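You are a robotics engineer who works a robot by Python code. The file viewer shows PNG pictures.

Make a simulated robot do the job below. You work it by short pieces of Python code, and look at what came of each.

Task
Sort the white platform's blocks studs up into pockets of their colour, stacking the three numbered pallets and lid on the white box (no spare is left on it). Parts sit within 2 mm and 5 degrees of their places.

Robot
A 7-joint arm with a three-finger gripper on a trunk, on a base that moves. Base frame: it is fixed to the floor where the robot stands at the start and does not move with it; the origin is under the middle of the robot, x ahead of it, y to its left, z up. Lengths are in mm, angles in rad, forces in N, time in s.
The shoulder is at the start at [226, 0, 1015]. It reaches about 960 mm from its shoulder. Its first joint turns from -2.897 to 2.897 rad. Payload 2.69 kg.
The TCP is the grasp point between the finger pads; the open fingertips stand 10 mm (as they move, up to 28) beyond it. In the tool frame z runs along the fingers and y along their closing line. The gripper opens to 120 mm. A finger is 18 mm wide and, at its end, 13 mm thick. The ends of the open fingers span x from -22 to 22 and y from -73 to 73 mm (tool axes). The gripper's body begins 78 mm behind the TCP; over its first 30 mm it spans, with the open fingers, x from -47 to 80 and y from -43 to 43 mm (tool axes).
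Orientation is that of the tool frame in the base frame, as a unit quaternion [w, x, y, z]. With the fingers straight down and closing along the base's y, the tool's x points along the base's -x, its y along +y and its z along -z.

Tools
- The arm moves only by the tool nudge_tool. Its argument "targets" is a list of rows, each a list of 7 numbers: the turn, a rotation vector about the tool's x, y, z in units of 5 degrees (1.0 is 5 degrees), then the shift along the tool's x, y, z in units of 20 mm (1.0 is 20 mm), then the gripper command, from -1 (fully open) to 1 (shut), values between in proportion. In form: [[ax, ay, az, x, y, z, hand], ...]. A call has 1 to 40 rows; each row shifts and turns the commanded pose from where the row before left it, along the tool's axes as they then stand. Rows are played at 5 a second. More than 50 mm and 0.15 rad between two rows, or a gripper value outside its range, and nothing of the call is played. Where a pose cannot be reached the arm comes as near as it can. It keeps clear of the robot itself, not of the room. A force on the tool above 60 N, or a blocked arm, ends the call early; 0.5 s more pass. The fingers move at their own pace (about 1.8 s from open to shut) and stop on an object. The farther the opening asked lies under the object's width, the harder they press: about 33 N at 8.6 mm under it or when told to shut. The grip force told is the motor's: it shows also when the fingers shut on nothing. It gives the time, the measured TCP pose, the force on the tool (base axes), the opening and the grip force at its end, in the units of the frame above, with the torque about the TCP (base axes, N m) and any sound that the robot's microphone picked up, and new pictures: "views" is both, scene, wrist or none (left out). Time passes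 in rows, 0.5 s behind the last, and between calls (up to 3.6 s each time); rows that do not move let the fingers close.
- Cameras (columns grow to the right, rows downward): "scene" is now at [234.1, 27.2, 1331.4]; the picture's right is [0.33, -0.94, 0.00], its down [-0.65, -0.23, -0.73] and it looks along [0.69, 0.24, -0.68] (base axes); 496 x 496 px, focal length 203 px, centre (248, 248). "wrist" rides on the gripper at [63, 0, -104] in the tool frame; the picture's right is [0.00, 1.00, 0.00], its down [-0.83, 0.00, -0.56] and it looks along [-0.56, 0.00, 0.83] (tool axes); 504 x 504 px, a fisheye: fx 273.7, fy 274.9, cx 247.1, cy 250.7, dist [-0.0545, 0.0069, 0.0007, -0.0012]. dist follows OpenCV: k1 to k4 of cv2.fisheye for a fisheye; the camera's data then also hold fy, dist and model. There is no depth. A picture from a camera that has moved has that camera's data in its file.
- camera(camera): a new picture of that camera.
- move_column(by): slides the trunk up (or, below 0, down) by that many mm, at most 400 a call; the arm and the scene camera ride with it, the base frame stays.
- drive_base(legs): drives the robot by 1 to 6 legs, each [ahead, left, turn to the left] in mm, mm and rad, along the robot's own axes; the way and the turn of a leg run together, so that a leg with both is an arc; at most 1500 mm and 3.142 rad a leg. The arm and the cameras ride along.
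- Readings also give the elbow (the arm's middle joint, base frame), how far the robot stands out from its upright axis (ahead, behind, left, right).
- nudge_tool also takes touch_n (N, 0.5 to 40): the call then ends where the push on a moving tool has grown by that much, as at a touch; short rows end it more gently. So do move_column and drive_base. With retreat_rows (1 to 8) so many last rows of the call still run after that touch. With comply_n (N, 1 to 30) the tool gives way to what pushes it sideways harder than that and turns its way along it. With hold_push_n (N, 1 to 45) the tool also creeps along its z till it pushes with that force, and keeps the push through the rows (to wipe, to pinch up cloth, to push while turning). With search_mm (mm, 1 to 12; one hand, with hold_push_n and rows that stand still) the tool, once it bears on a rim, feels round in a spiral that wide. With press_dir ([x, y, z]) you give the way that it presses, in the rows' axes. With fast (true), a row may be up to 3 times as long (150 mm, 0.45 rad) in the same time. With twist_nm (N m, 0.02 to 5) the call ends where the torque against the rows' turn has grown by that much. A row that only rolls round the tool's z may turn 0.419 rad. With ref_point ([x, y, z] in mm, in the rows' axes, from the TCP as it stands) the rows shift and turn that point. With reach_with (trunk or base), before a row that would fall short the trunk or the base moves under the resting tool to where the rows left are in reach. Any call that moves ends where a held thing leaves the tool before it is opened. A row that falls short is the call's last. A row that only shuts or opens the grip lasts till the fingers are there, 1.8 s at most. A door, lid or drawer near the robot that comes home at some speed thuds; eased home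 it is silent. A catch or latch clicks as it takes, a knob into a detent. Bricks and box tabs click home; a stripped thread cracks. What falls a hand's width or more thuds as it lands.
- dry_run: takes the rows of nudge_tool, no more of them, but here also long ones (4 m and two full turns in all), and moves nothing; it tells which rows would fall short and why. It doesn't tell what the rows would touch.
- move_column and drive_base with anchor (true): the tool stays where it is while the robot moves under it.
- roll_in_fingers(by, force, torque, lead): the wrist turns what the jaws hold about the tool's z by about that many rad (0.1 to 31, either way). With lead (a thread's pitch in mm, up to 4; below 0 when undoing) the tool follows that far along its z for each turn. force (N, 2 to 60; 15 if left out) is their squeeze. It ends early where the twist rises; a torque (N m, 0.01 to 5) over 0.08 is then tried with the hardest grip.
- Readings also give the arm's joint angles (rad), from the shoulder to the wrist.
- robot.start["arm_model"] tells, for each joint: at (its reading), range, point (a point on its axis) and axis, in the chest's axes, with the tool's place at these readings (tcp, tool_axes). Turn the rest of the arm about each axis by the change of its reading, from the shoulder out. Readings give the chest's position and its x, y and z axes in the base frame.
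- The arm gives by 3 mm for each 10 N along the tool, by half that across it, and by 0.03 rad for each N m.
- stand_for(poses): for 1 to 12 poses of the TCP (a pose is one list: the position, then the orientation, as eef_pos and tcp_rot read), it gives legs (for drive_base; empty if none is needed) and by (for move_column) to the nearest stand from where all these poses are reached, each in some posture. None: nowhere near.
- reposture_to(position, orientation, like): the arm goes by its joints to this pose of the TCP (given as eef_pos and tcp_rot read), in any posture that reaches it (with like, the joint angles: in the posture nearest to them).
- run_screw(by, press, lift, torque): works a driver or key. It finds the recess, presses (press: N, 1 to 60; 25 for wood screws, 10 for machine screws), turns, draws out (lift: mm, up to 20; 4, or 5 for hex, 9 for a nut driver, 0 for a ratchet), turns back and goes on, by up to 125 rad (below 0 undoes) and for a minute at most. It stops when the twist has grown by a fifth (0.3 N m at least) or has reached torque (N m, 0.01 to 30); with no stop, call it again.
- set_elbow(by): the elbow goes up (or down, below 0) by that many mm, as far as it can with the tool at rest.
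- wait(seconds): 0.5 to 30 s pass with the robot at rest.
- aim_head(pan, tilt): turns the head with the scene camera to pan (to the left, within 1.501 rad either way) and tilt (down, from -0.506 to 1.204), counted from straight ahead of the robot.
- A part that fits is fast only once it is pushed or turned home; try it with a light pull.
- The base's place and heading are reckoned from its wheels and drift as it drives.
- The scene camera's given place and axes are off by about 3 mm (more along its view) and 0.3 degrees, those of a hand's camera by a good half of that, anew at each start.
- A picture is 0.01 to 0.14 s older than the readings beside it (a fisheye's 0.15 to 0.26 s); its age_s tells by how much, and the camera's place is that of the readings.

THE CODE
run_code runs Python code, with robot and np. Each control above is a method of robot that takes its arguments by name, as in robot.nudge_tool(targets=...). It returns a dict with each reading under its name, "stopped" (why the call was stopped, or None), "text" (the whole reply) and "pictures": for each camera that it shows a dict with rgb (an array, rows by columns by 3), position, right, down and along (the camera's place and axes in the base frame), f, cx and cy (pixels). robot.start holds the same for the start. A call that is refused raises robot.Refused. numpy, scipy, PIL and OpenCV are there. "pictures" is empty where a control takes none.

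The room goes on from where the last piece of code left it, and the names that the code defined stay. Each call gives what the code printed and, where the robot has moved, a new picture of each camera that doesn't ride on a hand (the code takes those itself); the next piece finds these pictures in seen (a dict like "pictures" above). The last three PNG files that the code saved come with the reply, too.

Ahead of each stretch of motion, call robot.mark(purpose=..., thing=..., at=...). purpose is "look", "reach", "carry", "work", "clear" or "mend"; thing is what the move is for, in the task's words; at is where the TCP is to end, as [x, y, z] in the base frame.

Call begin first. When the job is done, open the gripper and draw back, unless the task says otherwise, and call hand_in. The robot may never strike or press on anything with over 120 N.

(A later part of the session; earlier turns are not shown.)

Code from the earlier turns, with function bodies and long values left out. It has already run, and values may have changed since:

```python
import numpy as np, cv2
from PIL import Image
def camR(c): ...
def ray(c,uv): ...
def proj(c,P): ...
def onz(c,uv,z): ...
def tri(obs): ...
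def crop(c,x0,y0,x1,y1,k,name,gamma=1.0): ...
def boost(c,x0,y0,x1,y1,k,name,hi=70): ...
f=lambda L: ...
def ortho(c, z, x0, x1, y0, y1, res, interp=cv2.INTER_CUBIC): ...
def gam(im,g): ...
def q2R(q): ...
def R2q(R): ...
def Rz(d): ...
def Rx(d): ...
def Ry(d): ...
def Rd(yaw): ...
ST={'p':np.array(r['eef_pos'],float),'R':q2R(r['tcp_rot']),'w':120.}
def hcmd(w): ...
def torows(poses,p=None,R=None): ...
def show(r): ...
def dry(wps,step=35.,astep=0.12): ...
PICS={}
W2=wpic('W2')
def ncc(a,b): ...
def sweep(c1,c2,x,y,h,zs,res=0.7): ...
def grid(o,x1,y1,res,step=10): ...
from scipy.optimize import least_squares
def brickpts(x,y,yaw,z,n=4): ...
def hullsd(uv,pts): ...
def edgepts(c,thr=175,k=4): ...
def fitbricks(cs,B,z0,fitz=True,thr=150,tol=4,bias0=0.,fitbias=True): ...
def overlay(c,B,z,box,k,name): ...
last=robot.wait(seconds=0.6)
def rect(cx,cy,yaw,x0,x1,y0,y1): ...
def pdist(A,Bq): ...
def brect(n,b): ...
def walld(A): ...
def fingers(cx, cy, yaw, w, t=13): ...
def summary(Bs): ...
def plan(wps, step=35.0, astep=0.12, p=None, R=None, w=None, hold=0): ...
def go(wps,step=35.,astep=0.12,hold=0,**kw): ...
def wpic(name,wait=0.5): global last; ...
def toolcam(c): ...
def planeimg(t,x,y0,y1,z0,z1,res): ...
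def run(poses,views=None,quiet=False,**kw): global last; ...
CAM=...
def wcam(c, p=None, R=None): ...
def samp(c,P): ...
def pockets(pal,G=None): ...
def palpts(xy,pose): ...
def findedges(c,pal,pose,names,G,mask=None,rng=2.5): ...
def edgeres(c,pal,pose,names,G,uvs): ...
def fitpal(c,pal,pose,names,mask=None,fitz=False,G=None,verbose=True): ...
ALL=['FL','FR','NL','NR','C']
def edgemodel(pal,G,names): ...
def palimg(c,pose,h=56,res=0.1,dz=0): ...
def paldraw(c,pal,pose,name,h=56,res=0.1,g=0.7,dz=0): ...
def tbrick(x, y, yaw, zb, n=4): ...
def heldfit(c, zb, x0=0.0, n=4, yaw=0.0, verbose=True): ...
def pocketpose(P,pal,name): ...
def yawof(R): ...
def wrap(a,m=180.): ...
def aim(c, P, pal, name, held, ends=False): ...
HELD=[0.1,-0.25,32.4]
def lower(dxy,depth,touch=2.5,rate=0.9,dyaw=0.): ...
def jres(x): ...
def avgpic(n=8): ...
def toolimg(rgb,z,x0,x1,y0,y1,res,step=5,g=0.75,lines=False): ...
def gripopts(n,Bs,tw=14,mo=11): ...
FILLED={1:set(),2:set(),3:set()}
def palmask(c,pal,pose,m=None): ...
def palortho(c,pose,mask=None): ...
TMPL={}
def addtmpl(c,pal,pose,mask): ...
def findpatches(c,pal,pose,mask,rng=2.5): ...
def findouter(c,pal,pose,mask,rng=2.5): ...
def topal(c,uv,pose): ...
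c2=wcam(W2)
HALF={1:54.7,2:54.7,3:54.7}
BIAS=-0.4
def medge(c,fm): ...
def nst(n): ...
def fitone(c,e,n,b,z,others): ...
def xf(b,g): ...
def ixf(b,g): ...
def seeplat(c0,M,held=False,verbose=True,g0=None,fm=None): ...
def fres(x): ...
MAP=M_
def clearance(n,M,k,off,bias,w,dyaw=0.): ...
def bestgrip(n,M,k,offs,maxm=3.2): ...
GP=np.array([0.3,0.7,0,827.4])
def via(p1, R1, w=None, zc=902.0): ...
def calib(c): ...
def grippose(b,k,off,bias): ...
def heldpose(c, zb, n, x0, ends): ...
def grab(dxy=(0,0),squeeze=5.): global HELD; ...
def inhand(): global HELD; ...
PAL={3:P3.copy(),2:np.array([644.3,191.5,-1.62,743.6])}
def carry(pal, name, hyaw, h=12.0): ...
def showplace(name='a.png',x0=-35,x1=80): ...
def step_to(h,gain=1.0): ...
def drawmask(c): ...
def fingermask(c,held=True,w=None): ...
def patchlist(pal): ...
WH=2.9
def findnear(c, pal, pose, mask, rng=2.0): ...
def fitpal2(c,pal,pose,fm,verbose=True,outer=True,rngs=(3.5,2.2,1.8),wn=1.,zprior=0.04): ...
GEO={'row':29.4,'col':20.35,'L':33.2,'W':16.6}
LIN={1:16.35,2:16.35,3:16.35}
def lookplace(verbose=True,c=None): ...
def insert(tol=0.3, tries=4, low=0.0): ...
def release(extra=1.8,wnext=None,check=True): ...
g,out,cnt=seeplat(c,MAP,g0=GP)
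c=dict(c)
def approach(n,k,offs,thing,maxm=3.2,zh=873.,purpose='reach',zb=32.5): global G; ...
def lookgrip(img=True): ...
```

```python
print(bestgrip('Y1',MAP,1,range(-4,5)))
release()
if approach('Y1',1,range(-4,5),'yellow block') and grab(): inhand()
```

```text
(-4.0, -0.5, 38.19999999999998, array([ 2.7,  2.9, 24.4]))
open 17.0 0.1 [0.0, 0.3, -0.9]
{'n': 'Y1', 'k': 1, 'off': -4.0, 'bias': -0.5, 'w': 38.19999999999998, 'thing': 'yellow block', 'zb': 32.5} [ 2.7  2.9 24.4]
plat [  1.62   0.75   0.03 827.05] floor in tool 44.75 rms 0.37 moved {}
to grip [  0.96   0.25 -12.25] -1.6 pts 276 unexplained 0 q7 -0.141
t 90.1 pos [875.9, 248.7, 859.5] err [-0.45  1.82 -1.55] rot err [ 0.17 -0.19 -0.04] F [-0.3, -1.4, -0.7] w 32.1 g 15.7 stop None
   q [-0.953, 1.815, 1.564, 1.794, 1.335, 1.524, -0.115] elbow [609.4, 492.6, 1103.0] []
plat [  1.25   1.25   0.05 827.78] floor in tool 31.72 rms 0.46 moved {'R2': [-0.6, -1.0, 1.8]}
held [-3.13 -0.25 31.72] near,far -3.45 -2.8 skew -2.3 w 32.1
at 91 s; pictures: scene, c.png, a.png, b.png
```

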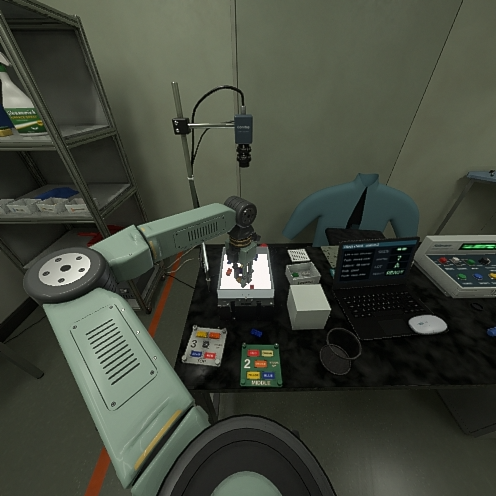

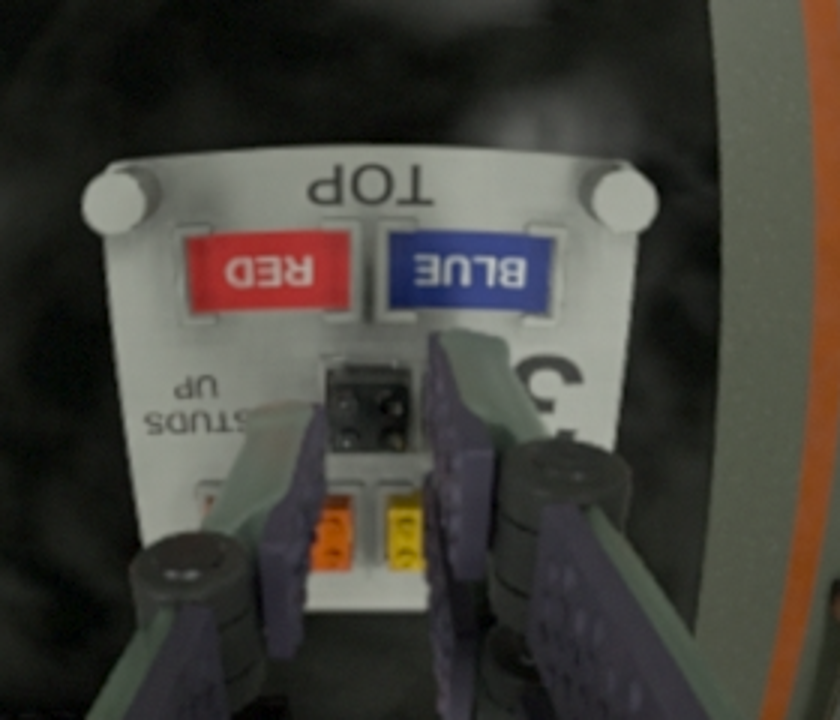

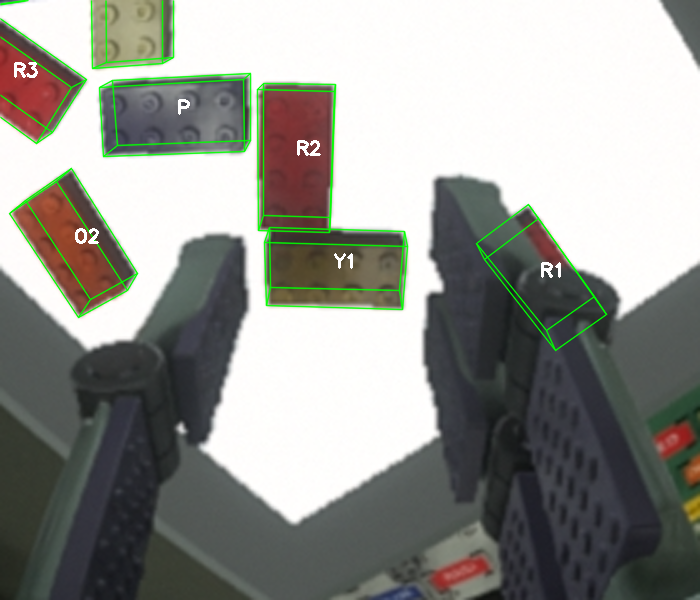

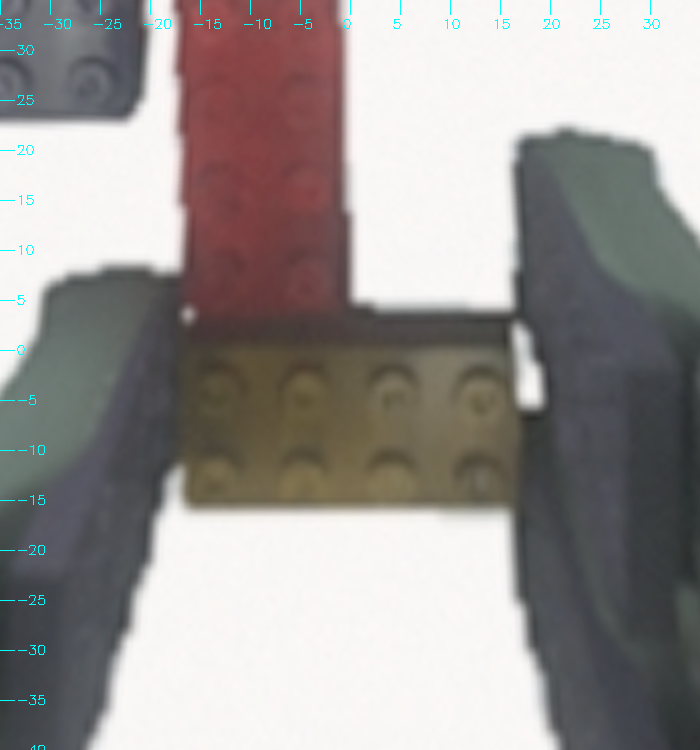

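```python
SKEW=0.
def heldfit2(c,verbose=True):
    # x and skew of the held block from all of its outline that borders on white
    global SKEW
    cam=dict(CAM); cam['rgb']=c['rgb']; ns=nst(G['n']); y90=90*G['ends']; zb=HELD[2]
    e=edgepts(cam,150); fm=cv2.dilate(fingermask(c),np.ones((2,2),np.uint8)); e=e[fm[np.clip(np.round(e[:,1]).astype(int),0,503),np.clip(np.round(e[:,0]).astype(int),0,503)]==0]
    x=np.array([HELD[0],0.])
    for tl in(2.5,1.5):
        s=e[np.abs(hullsd(proj(CAM,tbrick(x[0],HELD[1],y90+x[1],zb,ns)),e)-BIAS)<tl]
        so=least_squares(lambda x:np.r_[hullsd(proj(CAM,tbrick(x[0],HELD[1],y90+x[1],zb,ns)),s)-BIAS,x[1]*0.5],x,loss='soft_l1',f_scale=0.5); x=so.x
    if verbose: print('held fit x, skew',x,len(s),'rms',np.sqrt(np.mean(so.fun**2)).round(2))
    o=toolimg(c['rgb'],zb,-40,35,-35,35,0.1); Image.fromarray(o).save('b.png')
    return x
def liftout(to):
    p0=ST['p'].copy(); robot.mark(purpose='carry',thing=G['thing'],at=[float(v) for v in to])
    d=np.array(to[:2])-p0[:2]; u=np.clip((846-p0[0])/d[0],0,0.6); q=p0[:2]+u*d
    wp=[(p0+[0,0,16],None,None)]
    if np.linalg.norm(q-p0[:2])>25: wp.append((np.r_[p0[:2]*0.8+q*0.2,896],None,None))
    wp.append((np.r_[q,904],None,None)); go(wp,step=[14]+[30]*(len(wp)-1),quiet=True); MAP.pop(G['n'],None)
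    return wpic('l%d'%len(PICS))
c=liftout([615,212,776]); x=heldfit2(c); print(heldpose(c,HELD[2],G['n'],HELD[0],G['ends']))
```

```text
held fit x, skew [-3.    1.11] 178 rms 0.29
(np.float64(-3.025000000000015), np.float64(-2.8749999999999925), np.float64(-1.4503100829696192))
at 93 s; pictures: scene, b.png
```

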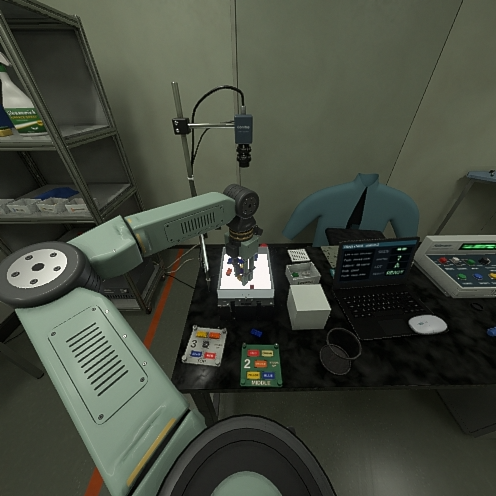

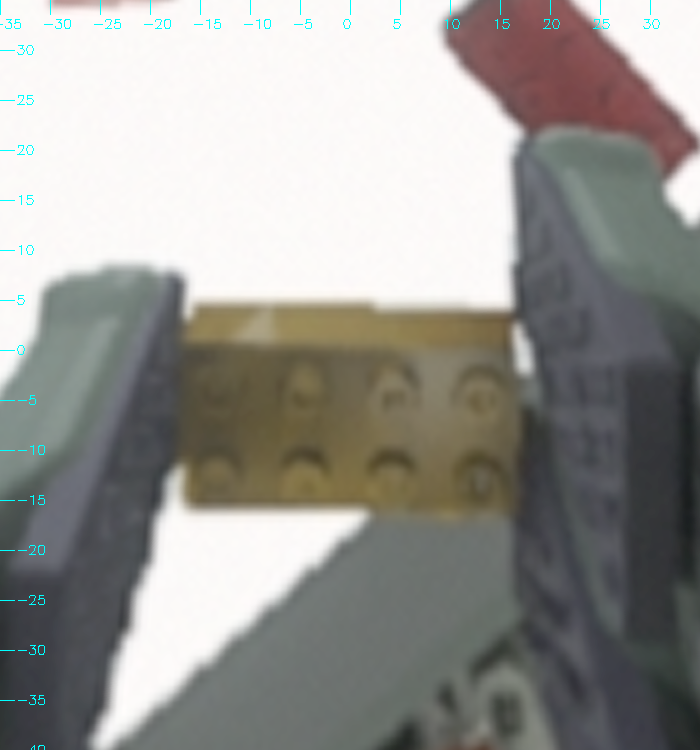

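```python
def lookplace(verbose=True,c=None):
    c=wpic('p%d'%len(PICS)) if c is None else c
    cc=wcam(c); pal=G['pal']; fm=fingermask(c,True)
    uv=proj(CAM,tbrick(HELD[0],0,90*G['ends'],HELD[2],nst(G['n']))); cv2.fillConvexPoly(fm,cv2.convexHull(np.round((uv-uv.mean(0))*1.08+uv.mean(0)).astype(np.int32)),1)
    P=fitpal2(cc,pal,PAL[pal],fm,verbose)
    if len(FILLED[pal])<=2: addtmpl(cc,pal,P,palmask(cc,pal,P,fm))
    pk=pocketpose(P,pal,G['pk']); dy=wrap(P[2]-yawof(c['Rt'])+G.get('skew',0),90)
    d=pk-(c['tcp']+Rz(dy)@c['Rt']@np.array(HELD)); G['d'],G['dy'],G['pic'],G['P']=d,dy,c,P; PAL[pal]=PAL[pal]*0.4+P*0.6
    print('to pocket',d,round(dy,2),'Fz',last.get('mean force'))
    return c
def carry(pal,name,hyaw,h=12.,lifted=False):
    G.update(pal=pal,pk=name); P=PAL[pal]; R=Rd(P[2]+hyaw+G.get('skew',0))
    p1=pocketpose(P,pal,name)-R@np.array(HELD)+[0,0,h]-[0,1.0,0]
    robot.mark(purpose='carry',thing=G['thing'],at=[float(v) for v in p1-[0,0,h]])
    p0=ST['p'].copy()
    if lifted: w=via(p1,R)[1:]; st=[38]*(len(w)-1)+[20]
    else:
        w=[(p0+[0,0,16],ST['R'],None)]; ST['p']=p0+[0,0,16]; w+=via(p1,R); ST['p']=p0; st=[14]+[38]*(len(w)-2)+[20]
    go(w,step=st,astep=0.14)
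    MAP.pop(G['n'],None)
    return lookplace()
HELD[0]=-3.0; G['skew']=1.25
carry(2,'NL',180,h=14,lifted=True); showplace('b.png')
paldraw(wcam(G['pic']),2,G['P'],'a.png',res=0.125)
```

```text
t 94.4 pos [643.5, 216.5, 835.9] err [25.01  5.1  46.58] rot err [ 0.23  0.11 -4.56] F [1.2, 0.2, -0.4] w 32.1 g 15.4 stop None
   q [-1.286, 1.887, 1.442, 2.564, 1.292, 1.381, -1.187] elbow [509.3, 546.8, 1133.6] ['out of reach, approached as far as the arm can: row 7 (row 7: joint 4 at its end (1 is at the shoulder); short by 12.0 mm and 0.035 rad)']
pal 2 [645.6  192.05  -1.62 743.11] sd [0.04 0.04 0.04 0.16] lab (77, 0.22) txt (24, 0.23) out (21, 0.44) near 7 0.82
to pocket [-24.01  -3.78 -61.47] 4.68 Fz [-0.13, -0.42, 0.32]
at 95 s; pictures: scene, b.png, a.png
```

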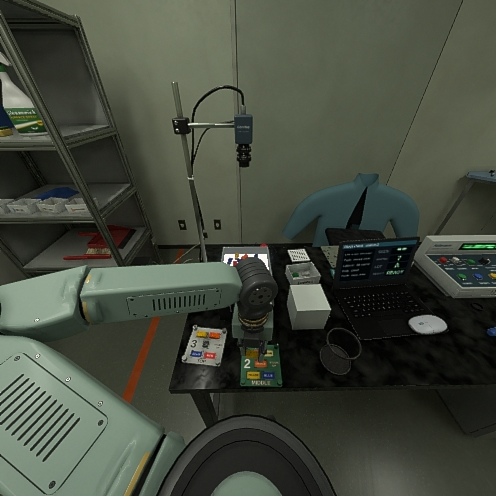

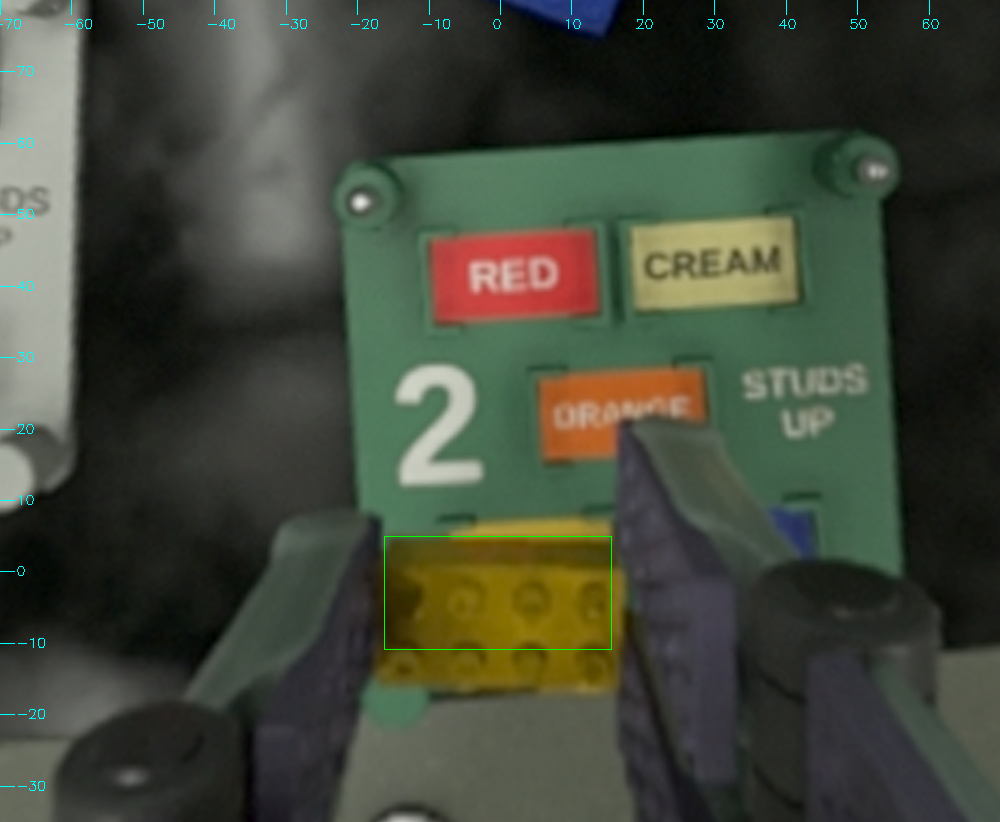

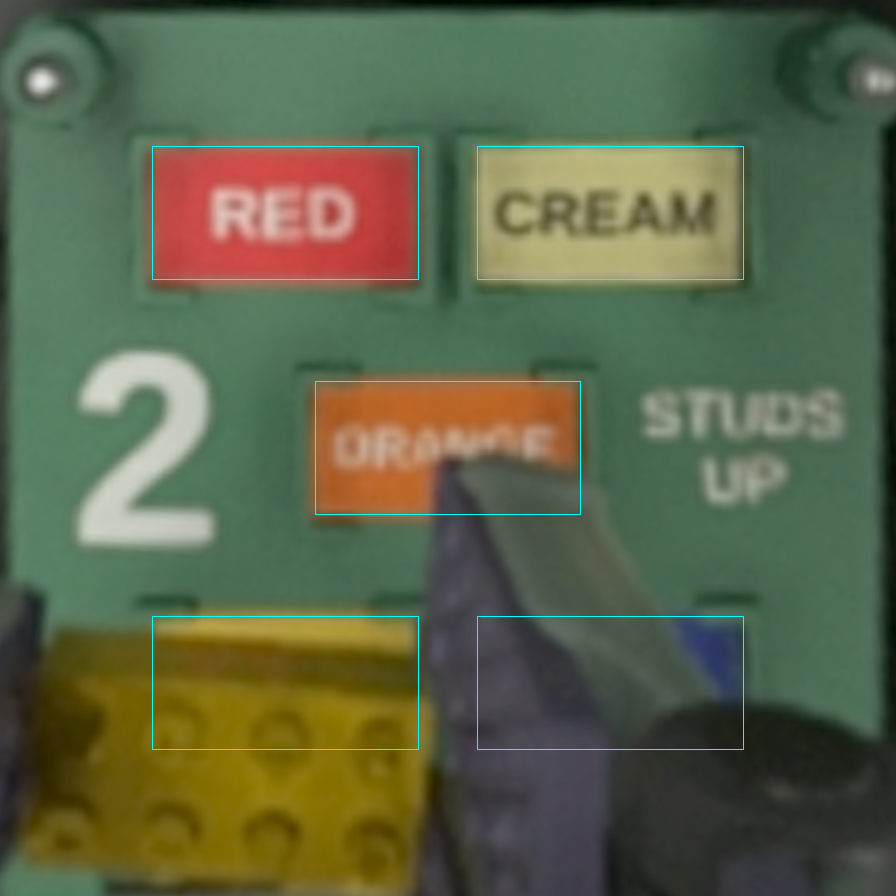

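```python
def resync(r=None):
    r=r or last; ST['p']=np.array(r['eef_pos'],float); ST['R']=q2R(r['tcp_rot'])
Wp2=G['pic']
robot.mark(purpose='carry',thing='yellow block',at=[618,212,776])
last=robot.drive_base(legs=[[-45,0,0]]); print(last['text']); resync()
P=G['P']; R=Rd(P[2]+180+G['skew']); p1=pocketpose(P,2,'NL')-R@np.array(HELD)+[0,0,16]
rr=dry([(p1,R,None),(p1-[0,0,16],None,None)])
go([(p1,R,None)],step=20)
lookplace(); c=G['pic']
paldraw(wcam(c),2,G['P'],'a.png',res=0.11)
```

```text
time: 96.3
eef_pos: [601.2, 216.7, 836.1]
tcp_rot: [-0.002, 0.999, -0.044, -0.002]
contact_force: [0.2, 0.0, -0.8]
torque: [-0.04, -0.01, 0.0]
width: 32.1
gripper_force: 15.5
joint angles: [-1.283, 1.885, 1.443, 2.559, 1.286, 1.382, -1.182]
elbow: [463.3, 544.8, 1133.5]
trunk travel left (down, up): [-593.0, 21.0]
robot x, y, heading: [107.0, 229.4, -0.003]
stands out: [581.0, 306.0, 386.0, 306.0]
chest position: [233.0, 228.3, 1016.0]
chest axes: [[1.0, -0.0031, 0.0001], [0.0031, 1.0, 0.0], [-0.0001, 0.0, 1.0]]
head pan, tilt: [0.002, 0.649]
every row is in reach
t 97.8 pos [619.9, 212.0, 790.3] err [ 0.12 -0.95 -0.53] rot err [-0.11  0.11  0.02] F [-0.1, 0.8, 1.3] w 32.1 g 15.2 stop None
   q [-1.21, 1.852, 1.623, 2.524, 1.445, 1.311, -1.288] elbow [490.0, 538.3, 1113.6] []
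pal 2 [647.52 190.99  -1.68 742.9 ] sd [0.02 0.03 0.04 0.09] lab (102, 0.24) txt (30, 0.12) out (35, 0.35) near 7 0.92
to pocket [  1.79  -0.18 -15.99] -0.09 Fz [-0.1, 0.26, -0.02]
at 98 s; pictures: scene, a.png
```

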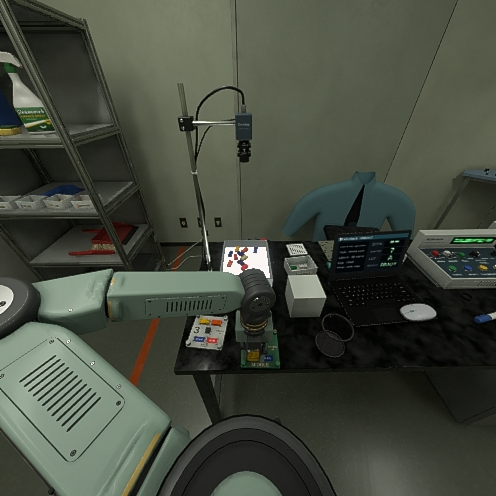

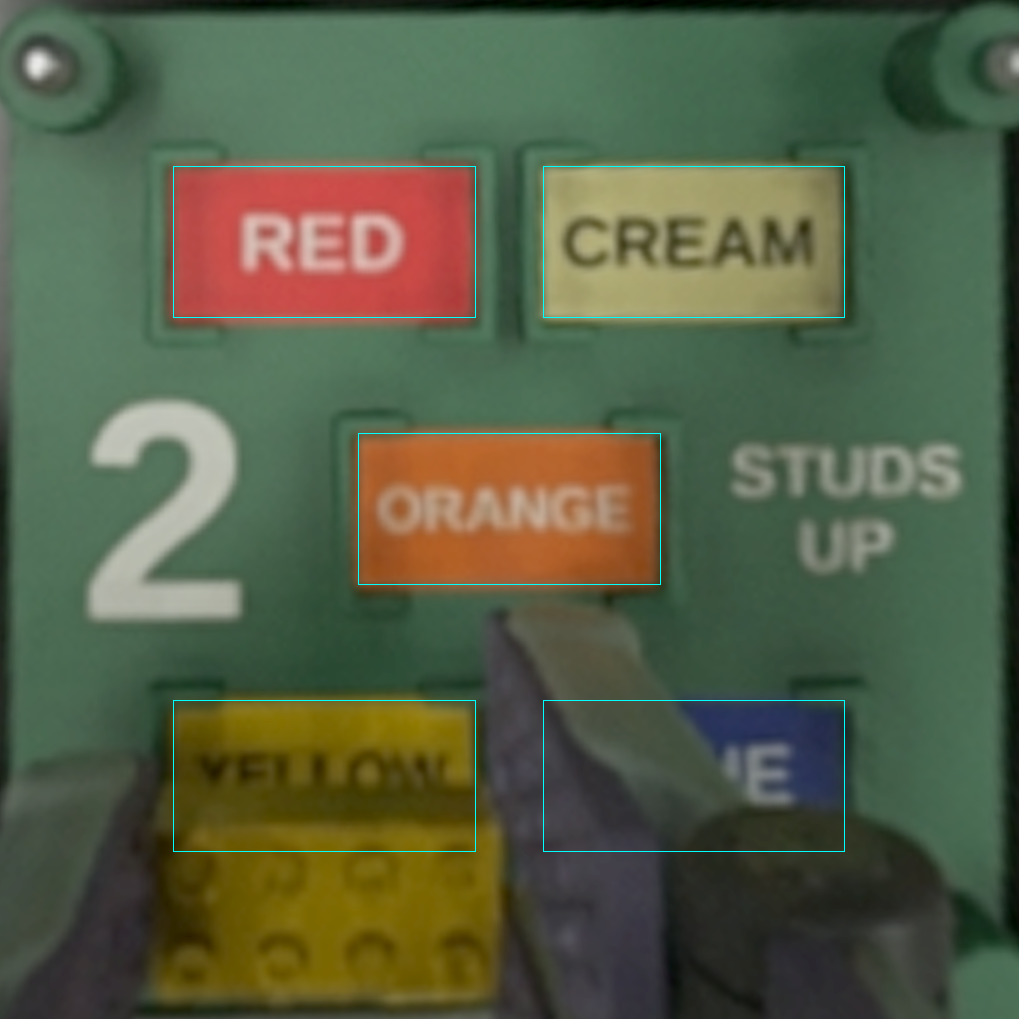

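```python
GEOS={3:dict(GEO),2:dict(GEO),1:dict(GEO)}
_fitpal2=fitpal2
def fitpal2(c,pal,pose,fm,*a,**k):
    global GEO
    GEO=GEOS[pal]; return _fitpal2(c,pal,pose,fm,*a,**k)
def calibpal(c0,pal,pose,fm):
    c=wcam(c0); names=[n for n in ALL if n not in FILLED[pal]]; pose=np.array(pose); G0=GEOS[pal]
    mask=palmask(c,pal,pose,fm); uvs=findedges(c,pal,pose,names,G0,mask,2.2); onr,ouv=findouter(c,pal,pose,mask,2.2); nxy,nnr,nuv=findnear(c,pal,pose,mask,2.2)
    def fn(x):
        Gx=dict(G0,W=x[4],L=x[5])
        return np.r_[edgeres(c,pal,x[:4],names,Gx,uvs),(topal(c,ouv,x[:4])*onr).sum(1)-x[6]]
    so=least_squares(fn,np.r_[pose,G0['W'],G0['L'],HALF[pal]],loss='soft_l1',f_scale=0.2); x=so.x
    e=((topal(c,nuv,x[:4]+[0,0,0,WH])-nxy)*nnr).sum(1)
    print(x,'rms',np.sqrt(np.mean(so.fun**2)).round(2),'near',e.mean().round(2) if len(e) else None,{tuple(int(t) for t in k):round(float(((topal(c,ouv,x[:4])*onr).sum(1))[(onr==k).all(1)].mean()),2) for k in np.unique(onr,axis=0)})
    return x,(e.mean() if len(e) else 0)
def heldmask(c):
    fm=fingermask(c); uv=proj(CAM,tbrick(HELD[0],0,90*G['ends'],HELD[2],nst(G['n']))); cv2.fillConvexPoly(fm,cv2.convexHull(np.round((uv-uv.mean(0))*1.08+uv.mean(0)).astype(np.int32)),1); return fm
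xa,na=calibpal(Wp2,2,[645.6,192.05,-1.62,743.1],heldmask(Wp2))
xb,nb=calibpal(c,2,G['P'],heldmask(c))
```

```text
[645.36 192.31  -1.65 742.36  17.12  33.79  54.63] rms 0.12 near 0.39 {(0, -1): 54.58, (0, 1): 54.7}
[647.43 191.26  -1.71 742.58  17.06  33.91  54.64] rms 0.09 near 0.59 {(0, -1): 54.59, (0, 1): 54.64, (1, 0): 54.69}
at 98 s; pictures: none, as the robot has not moved
```

```python
GEOS[2].update(W=17.1,L=33.85); HALF[2]=54.65; LIN[2]=16.85
TMPL.pop(2)
for c0,P_ in((c,xb[:4]),(Wp2,xa[:4])):
    addtmpl(wcam(c0),2,P_,palmask(wcam(c0),2,P_,heldmask(c0)))
P_=fitpal2(c2,2,[644.3,192.5,-1.6,740],fingermask(W2)); addtmpl(c2,2,P_,palmask(c2,2,P_,fingermask(W2)))
PAL[2]=xb[:4].copy()
lookplace(c=c); print(insert()); showplace()
```

```text
pal 2 [644.3  193.08  -1.65 739.5 ] sd [0.02 0.03 0.03 0.11] lab (125, 0.18) txt (30, 0.09) out (40, 0.29) near 35 0.13
pal 2 [647.43 191.27  -1.69 742.62] sd [0.02 0.02 0.03 0.06] lab (101, 0.09) txt (30, 0.01) out (35, 0.07) near 7 0.36
to pocket [  1.7    0.1  -16.27] -0.1 Fz [-0.1, 0.26, -0.02]
pal 2 [646.51 192.14  -1.53 743.57] sd [0.02 0.02 0.03 0.06] lab (80, 0.11) txt (30, 0.02) out (36, 0.07) near 7 0.31
to pocket [ 0.33 -0.1  -3.62] 0.06 Fz [0.02, 0.04, 1.06]
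STOPPED stopped in row 6: the force on the tool changed by as much as was asked; the commanded pose now lies on the row's line, as far along as the tool got
pal 2 [646.52 192.62  -1.52 743.52] sd [0.02 0.02 0.03 0.06] lab (79, 0.11) txt (24, 0.03) out (36, 0.09) near 7 0.33
to pocket [-0.57 -0.16 -1.07] 0.07 Fz [0.21, -0.16, 0.48]
True
at 102 s; pictures: scene, a.png
```

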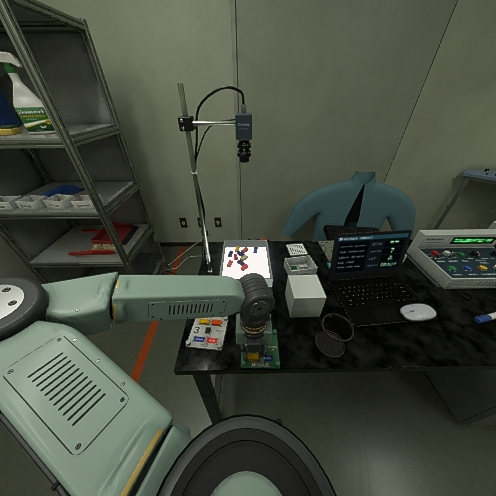

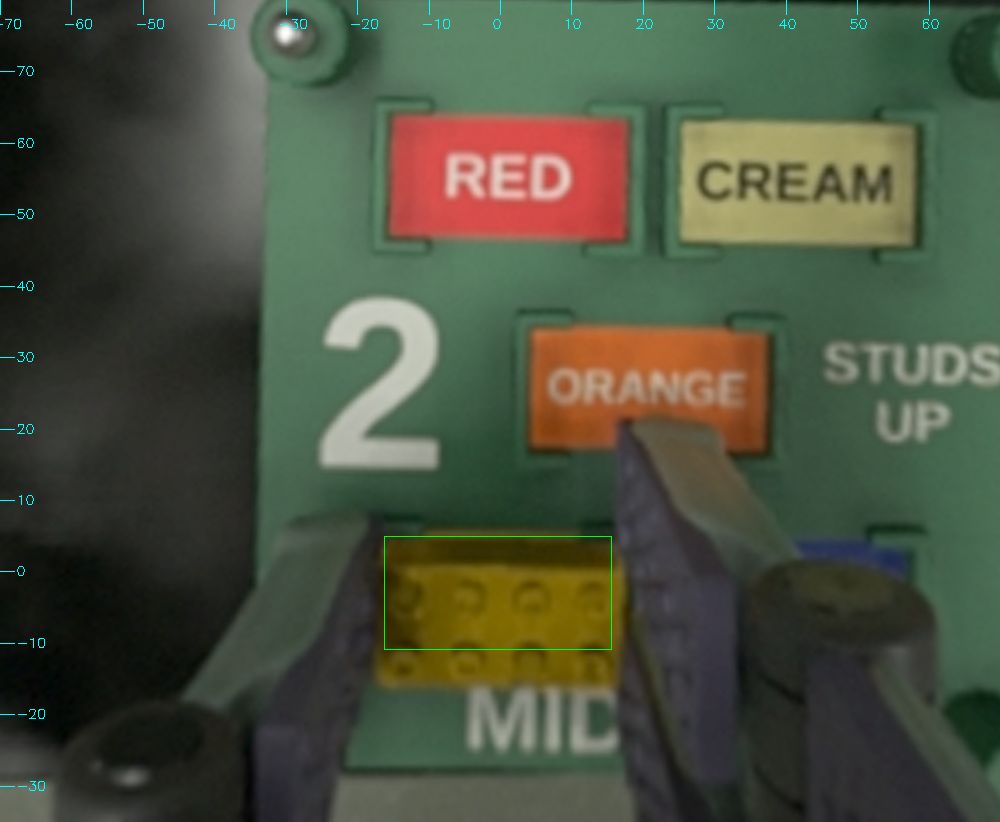

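```python
GP=np.array([2.5,0.7,0,827.4]); PAL[3]=PAL[3]+[1.5,0,0,0]
def inhand():
    global HELD
    n=G['n']; ends=(G['k']%2==1 and n!='K'); G['ends']=ends
    c=wpic('h%d'%len(PICS),0.5); M={m:MAP[m] for m in MAP if m!=n}
    fm=fingermask(c,True); uv=proj(CAM,tbrick(G['off'],0,90*ends,32.5,nst(n))); cv2.fillConvexPoly(fm,cv2.convexHull(np.round((uv-uv.mean(0))*1.15+uv.mean(0)).astype(np.int32)),1)
    g,out,cnt=seeplat(c,M,g0=G['g'],fm=fm); zb=c['tcp'][2]-g[3]
    for m in out:
        if cnt.get(m,0)>150 and np.abs((ixf(out[m],g)-MAP[m])/[0.8,0.8,2.5]).max()>1: MAP[m]=ixf(out[m],g)
    a,b,sl=heldpose(c,zb,n,G['off'],ends); HELD=[np.nanmean([a+0.25,b-0.25]),-0.25,zb]; print('held',np.round(HELD,2),'near,far',round(a,2),round(b,2),'skew',round(sl,1),'w',c['w'])
    Image.fromarray(toolimg(c['rgb'],zb,-40,35,-35,35,0.14)).save('b.png')
    return c
release()
if approach('R1',2,[1.7],'red block',zb=33) and grab(): inhand()
```

```text
open 33.7 0.0 [0.0, -0.5, -0.4]
{'n': 'R1', 'k': 2, 'off': 1.7, 'bias': 0.0, 'w': 22.19999999999998, 'thing': 'red block', 'zb': 33} [ 3.2 34.9  2.5]
plat [  2.84   2.4    0.05 828.17] floor in tool 46.43 rms 0.42 moved {}
to grip [  0.45   4.04 -13.43] -0.39 pts 254 unexplained 0 q7 -0.923
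t 109.0 pos [839.8, 214.1, 859.3] err [-0.4  -1.   -0.57] rot err [0.11 0.12 0.12] F [-0.2, -0.2, 0.8] w 16.0 g 16.1 stop None
   q [-0.871, 1.812, 1.571, 1.765, 1.333, 1.527, -0.911] elbow [585.3, 471.3, 1102.1] []
plat [  3.39   1.29   0.32 827.95] floor in tool 31.35 rms 0.39 moved {}
held [ 2.75 -0.25 31.35] near,far 2.5 nan skew -0.6 w 16.0
at 110 s; pictures: scene, c.png, a.png, b.png
```

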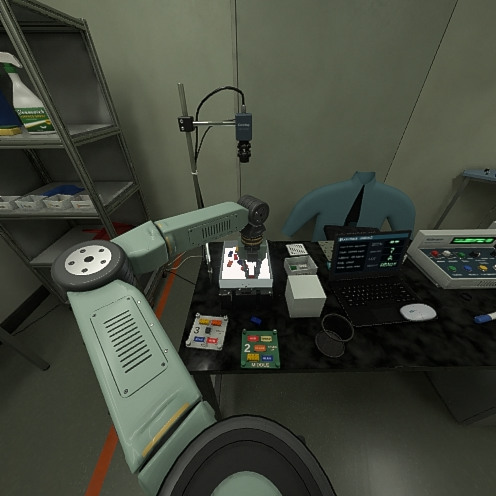

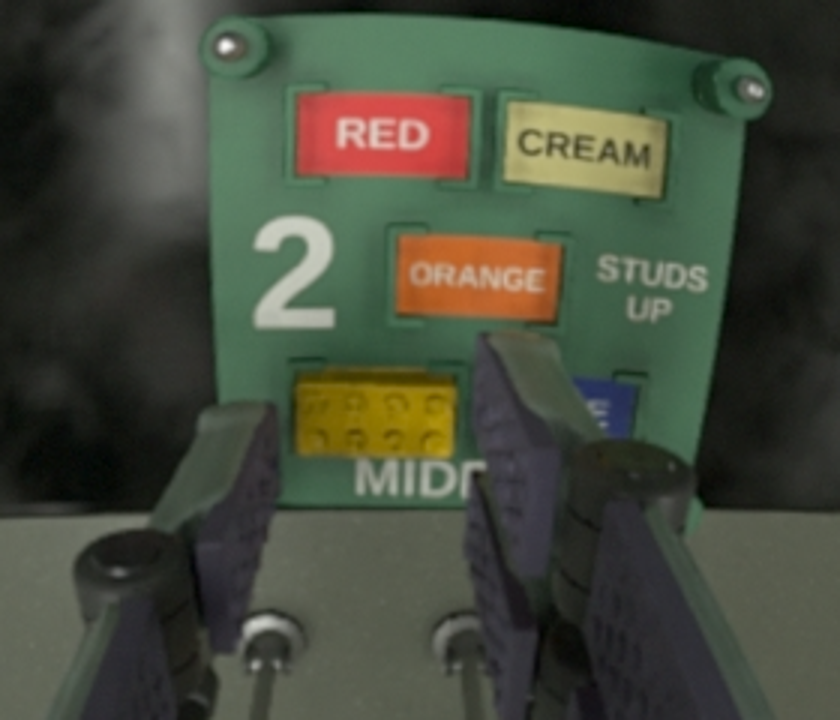

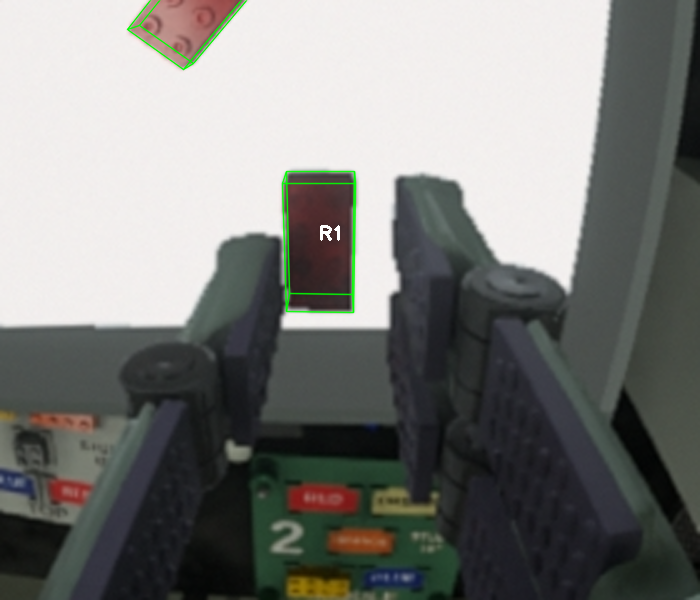

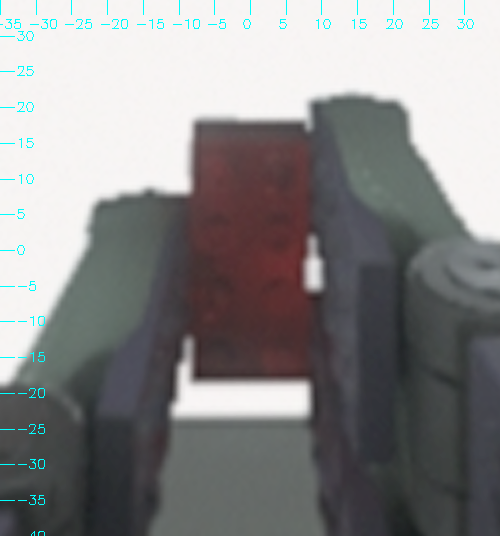

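```python
carry(3,'NR',90,h=13)
if np.abs(G['d'][:2]).max()<6: print(insert())
showplace()
```

```text
t 113.3 pos [668.3, 337.7, 786.2] err [-0.45  0.01 -1.55] rot err [-0.15  0.17  0.1 ] F [-0.7, 0.4, -0.4] w 16.0 g 15.5 stop None
   q [-1.477, 1.555, 1.543, 2.316, 1.559, 1.602, 0.843] elbow [404.5, 581.2, 1010.3] []
pal 3 [699.65 352.61  -6.58 742.05] sd [0.04 0.05 0.05 0.1 ] lab (14, 0.27) txt (12, 0.06) out (19, 0.1) near 0 0
to pocket [  0.11   0.66 -13.2 ] -0.09 Fz [0.26, -0.14, 0.27]
pal 3 [699.9  353.25  -6.6  743.04] sd [0.03 0.05 0.04 0.09] lab (14, 0.32) txt (14, 0.05) out (19, 0.17) near 0 0
to pocket [ 0.66  0.71 -4.21] -0.12 Fz [-0.21, 0.02, -0.07]
STOPPED stopped in row 6: the force on the tool changed by as much as was asked; the commanded pose now lies on the row's line, as far along as the tool got
pal 3 [701.02 353.43  -6.73 742.57] sd [0.03 0.05 0.04 0.08] lab (14, 0.36) txt (14, 0.04) out (20, 0.09) near 7 -0.13
to pocket [ 0.21  0.61 -1.09] 0.24 Fz [-0.06, 0.0, -0.02]
True
at 118 s; pictures: scene, a.png
```

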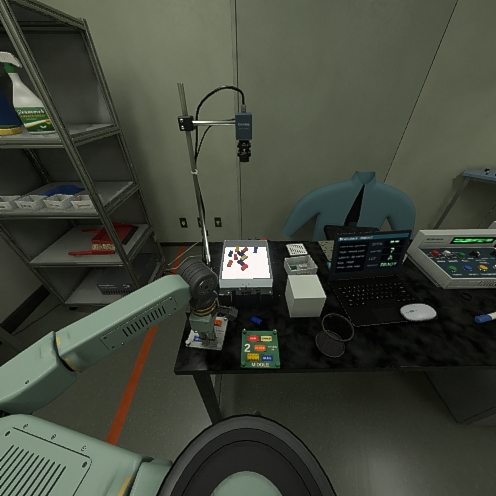

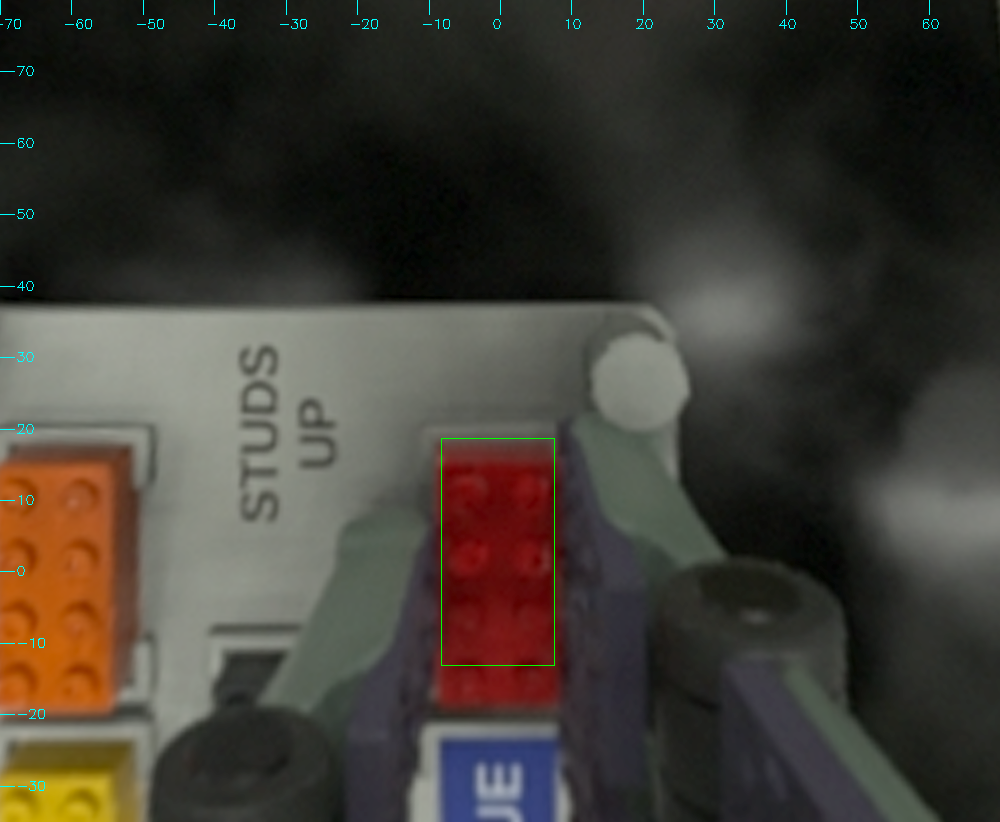

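```python
GP=np.array([3.0,1.8,0,827.6])
o0=bestgrip('B3',MAP,0,[-2.3]); o2=bestgrip('B3',MAP,2,[-2.3]); print(o0,o2)
k=0 if o0[3].min()>=o2[3].min()-0.3 else 2
release()
if approach('B3',k,[-2.3],'blue block',zb=33,zh=874) and grab(): inhand()
```

```text
(-2.3, 0.0, 20.999999999999986, array([2.6, 4.8, 2.5])) (-2.3, 0.0, 22.19999999999998, array([3.2, 4.2, 4.4]))
open 18.1 0.0 [0.6, -0.1, -0.5]
{'n': 'B3', 'k': 2, 'off': -2.3, 'bias': 0.0, 'w': 22.19999999999998, 'thing': 'blue block', 'zb': 33} [3.2 4.2 4.4]
plat [  1.4    1.19   0.09 827.07] floor in tool 45.93 rms 0.46 moved {'O2': [0.2, -0.0, -2.5], 'B2': [1.9, -2.9, 1.0]}
to grip [ -0.11   2.71 -12.93] 1.12 pts 205 unexplained 0 q7 -0.328
t 125.9 pos [1004.4, 195.1, 861.6] err [-1.22 -0.49  0.23] rot err [-0.11  0.01 -0.21] F [0.2, -0.3, -0.2] w 15.8 g 16.4 stop None
   q [-0.415, 1.737, 1.635, 0.918, 1.398, 1.618, -0.346] elbow [672.5, 334.1, 1074.3] []
plat [  0.96   1.71   0.09 827.73] floor in tool 33.87 rms 0.55 moved {'B2': [1.9, -3.2, 0.4]}
held [-3.2  -0.25 33.87] near,far nan -2.95 skew nan w 15.8
at 126 s; pictures: scene, c.png, a.png, b.png
```

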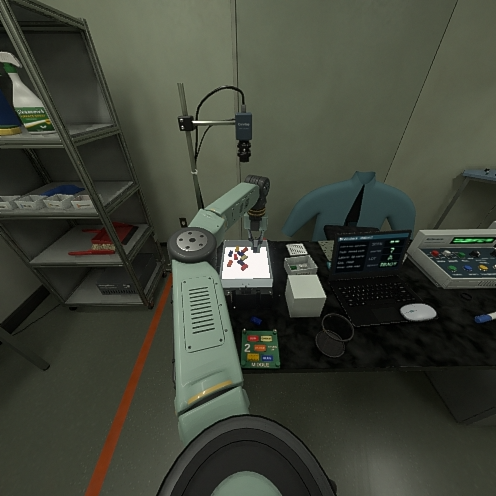

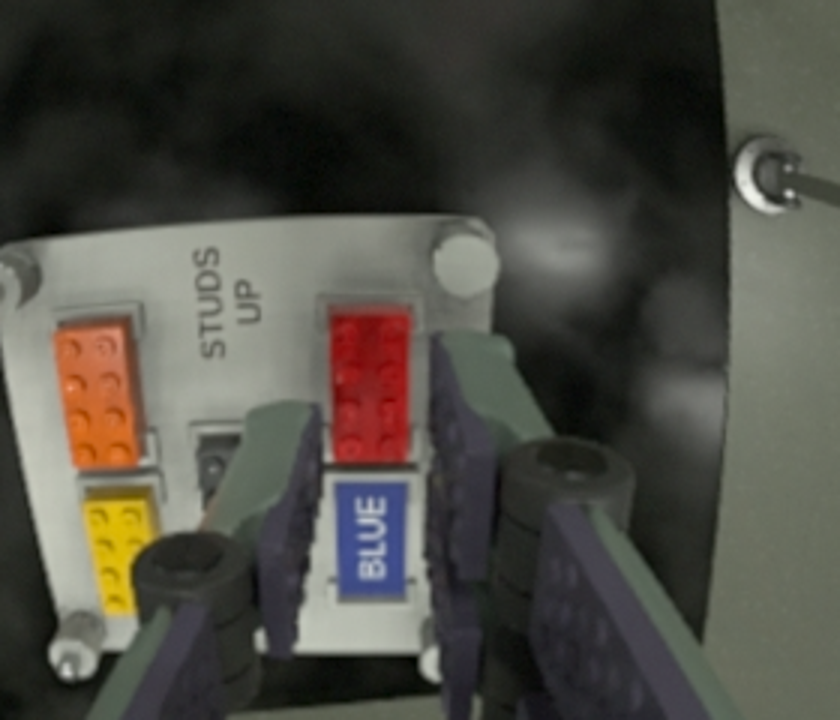

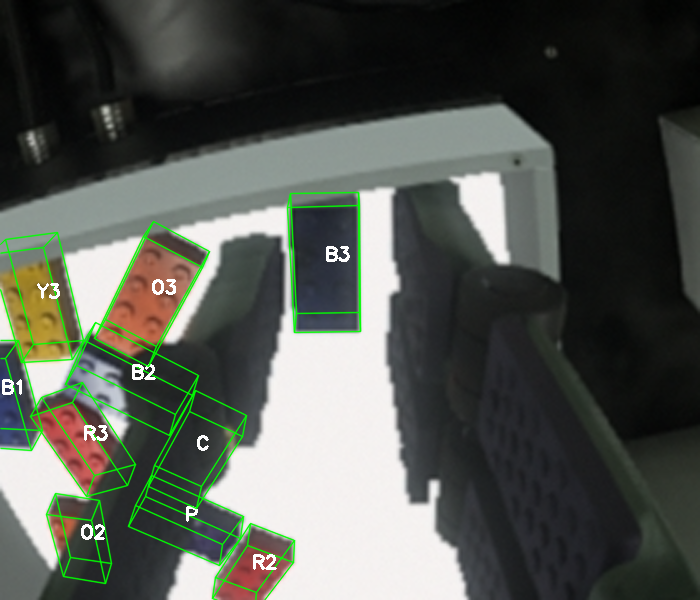

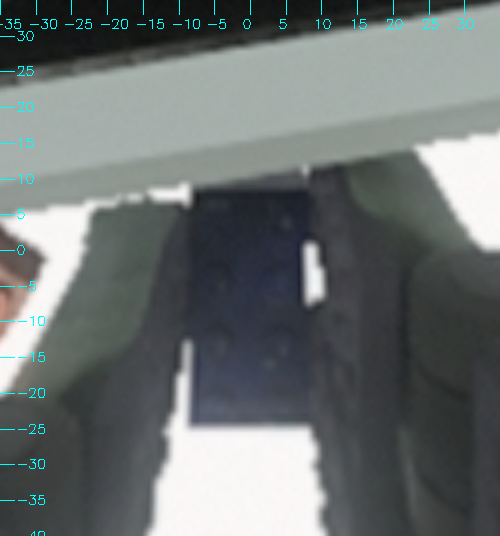

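```python
def liftout(to,xs=846):
    p0=ST['p'].copy(); robot.mark(purpose='carry',thing=G['thing'],at=[float(v) for v in to])
    d=np.array(to[:2])-p0[:2]; u=np.clip((xs-p0[0])/d[0],0,0.6); q=p0[:2]+u*d
    wp=[(p0+[0,0,16],None,None)]
    if np.linalg.norm(q-p0[:2])>25: wp.append((np.r_[p0[:2]*0.8+q*0.2,892],None,None))
    wp.append((np.r_[q,904 if xs<860 else 897],None,None)); go(wp,step=[14]+[30]*(len(wp)-1),quiet=True); MAP.pop(G['n'],None)
    return wpic('l%d'%len(PICS))
c=liftout([671,370,777],xs=975); x=heldfit2(c); print(heldpose(c,HELD[2],G['n'],HELD[0],G['ends']))
g,out,cnt=seeplat(c,MAP,g0=GP,fm=heldmask(c)); overlay(wcam(c),out,g[3],(60,60,440,340),2.5,'a.png'); print(MAP)
```

```text
held fit x, skew [-3.31  1.07] 123 rms 0.34
(np.float64(-3.5499999999999963), np.float64(-3.049999999999975), np.float64(0.8878478230332976))
plat [  0.3    0.86   0.09 827.73] floor in tool 69.67 rms 0.55 moved {}
{'R2': array([897.94, 237.97, -39.2 ]), 'P': array([923.65, 252.2 ,  48.01]), 'O2': array([919.11, 293.58, -13.65]), 'C': array([950.95, 240.52, -41.16]), 'R3': array([959.55, 273.6 ,   9.13]), 'B1': array([979.34, 293.84, -10.27]), 'B2': array([975.87, 253.67,  47.13]), 'O3': array([1000.53,  237.6 ,  -41.28]), 'Y3': array([1006.6 ,  268.45,   -6.98])}
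at 128 s; pictures: scene, b.png, a.png
```

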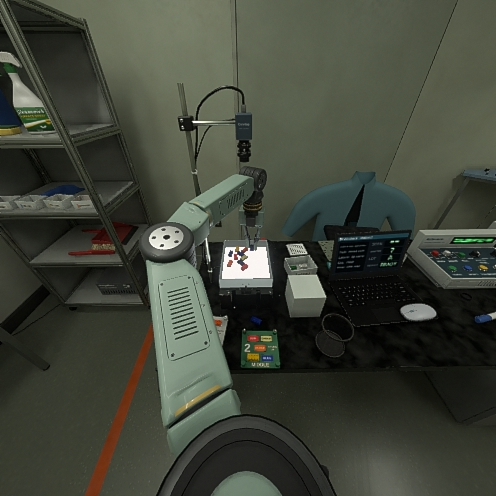

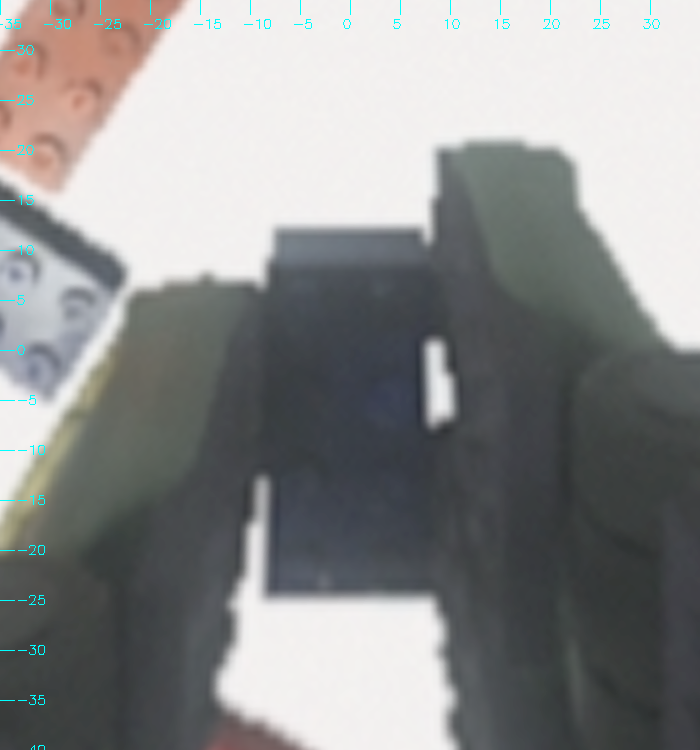

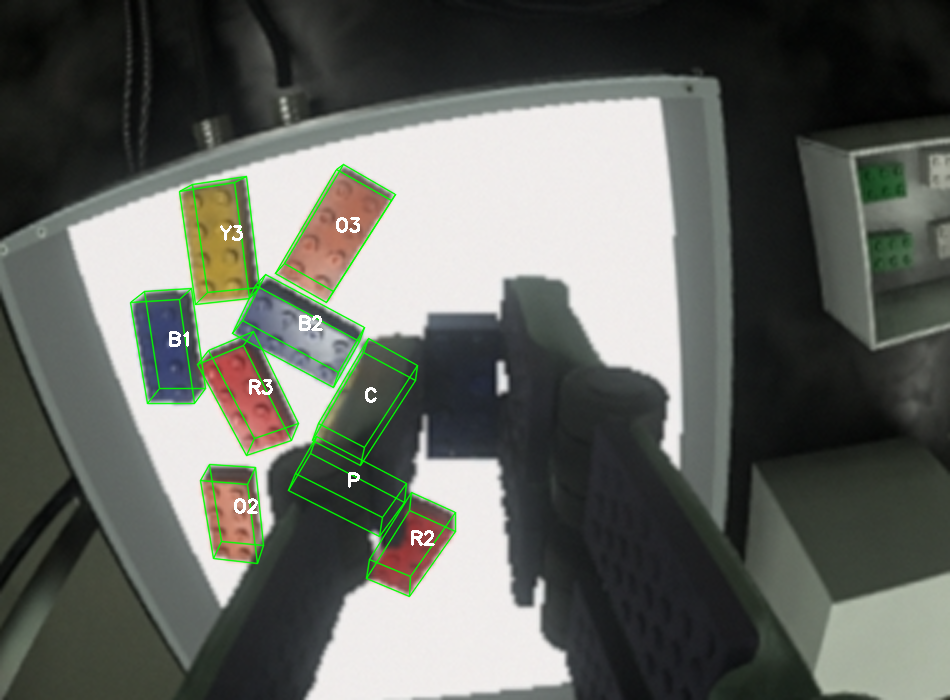

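```python
HELD[0]=-3.3; G['skew']=0
carry(3,'NL',90,h=13,lifted=True)
if np.abs(G['d'][:2]).max()<6: print(insert())
showplace()
```

```text
t 131.7 pos [673.1, 370.1, 788.2] err [-0.   -2.55 -1.36] rot err [ 0.17  0.15 -0.38] F [0.0, -0.4, -0.2] w 15.8 g 16.0 stop None
   q [-1.532, 1.543, 1.539, 2.267, 1.573, 1.614, 0.955] elbow [384.1, 585.8, 1008.4] []
pal 3 [700.21 351.56  -6.8  743.27] sd [0.06 0.03 0.07 0.1 ] lab (0, 0) txt (8, 0.02) out (41, 0.08) near 0 0
to pocket [ -0.42   1.91 -11.36] 0.26 Fz [0.03, -0.01, 0.1]
pal 3 [700.27 352.13  -6.78 742.73] sd [0.05 0.03 0.07 0.1 ] lab (0, 0) txt (8, 0.02) out (42, 0.07) near 0 0
to pocket [ 0.38 -0.49 -5.2 ] -0.29 Fz [0.09, -0.09, -0.22]
STOPPED stopped in row 6: the force on the tool changed by as much as was asked; the commanded pose now lies on the row's line, as far along as the tool got
pal 3 [699.78 353.19  -6.96 743.93] sd [0.05 0.03 0.07 0.09] lab (0, 0) txt (8, 0.01) out (42, 0.05) near 0 0
to pocket [ 0.46 -0.34 -3.4 ] 0.01 Fz [-0.18, -0.2, 0.62]
STOPPED stopped in row 6: the force on the tool changed by as much as was asked; the commanded pose now lies on the row's line, as far along as the tool got
pal 3 [700.64 354.18  -6.94 742.23] sd [0.05 0.03 0.07 0.1 ] lab (0, 0) txt (8, 0.03) out (41, 0.08) near 0 0
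to pocket [-0.29  0.25 -0.6 ] 0.03 Fz [-0.27, -0.06, -0.03]
True
at 138 s; pictures: scene, a.png
```

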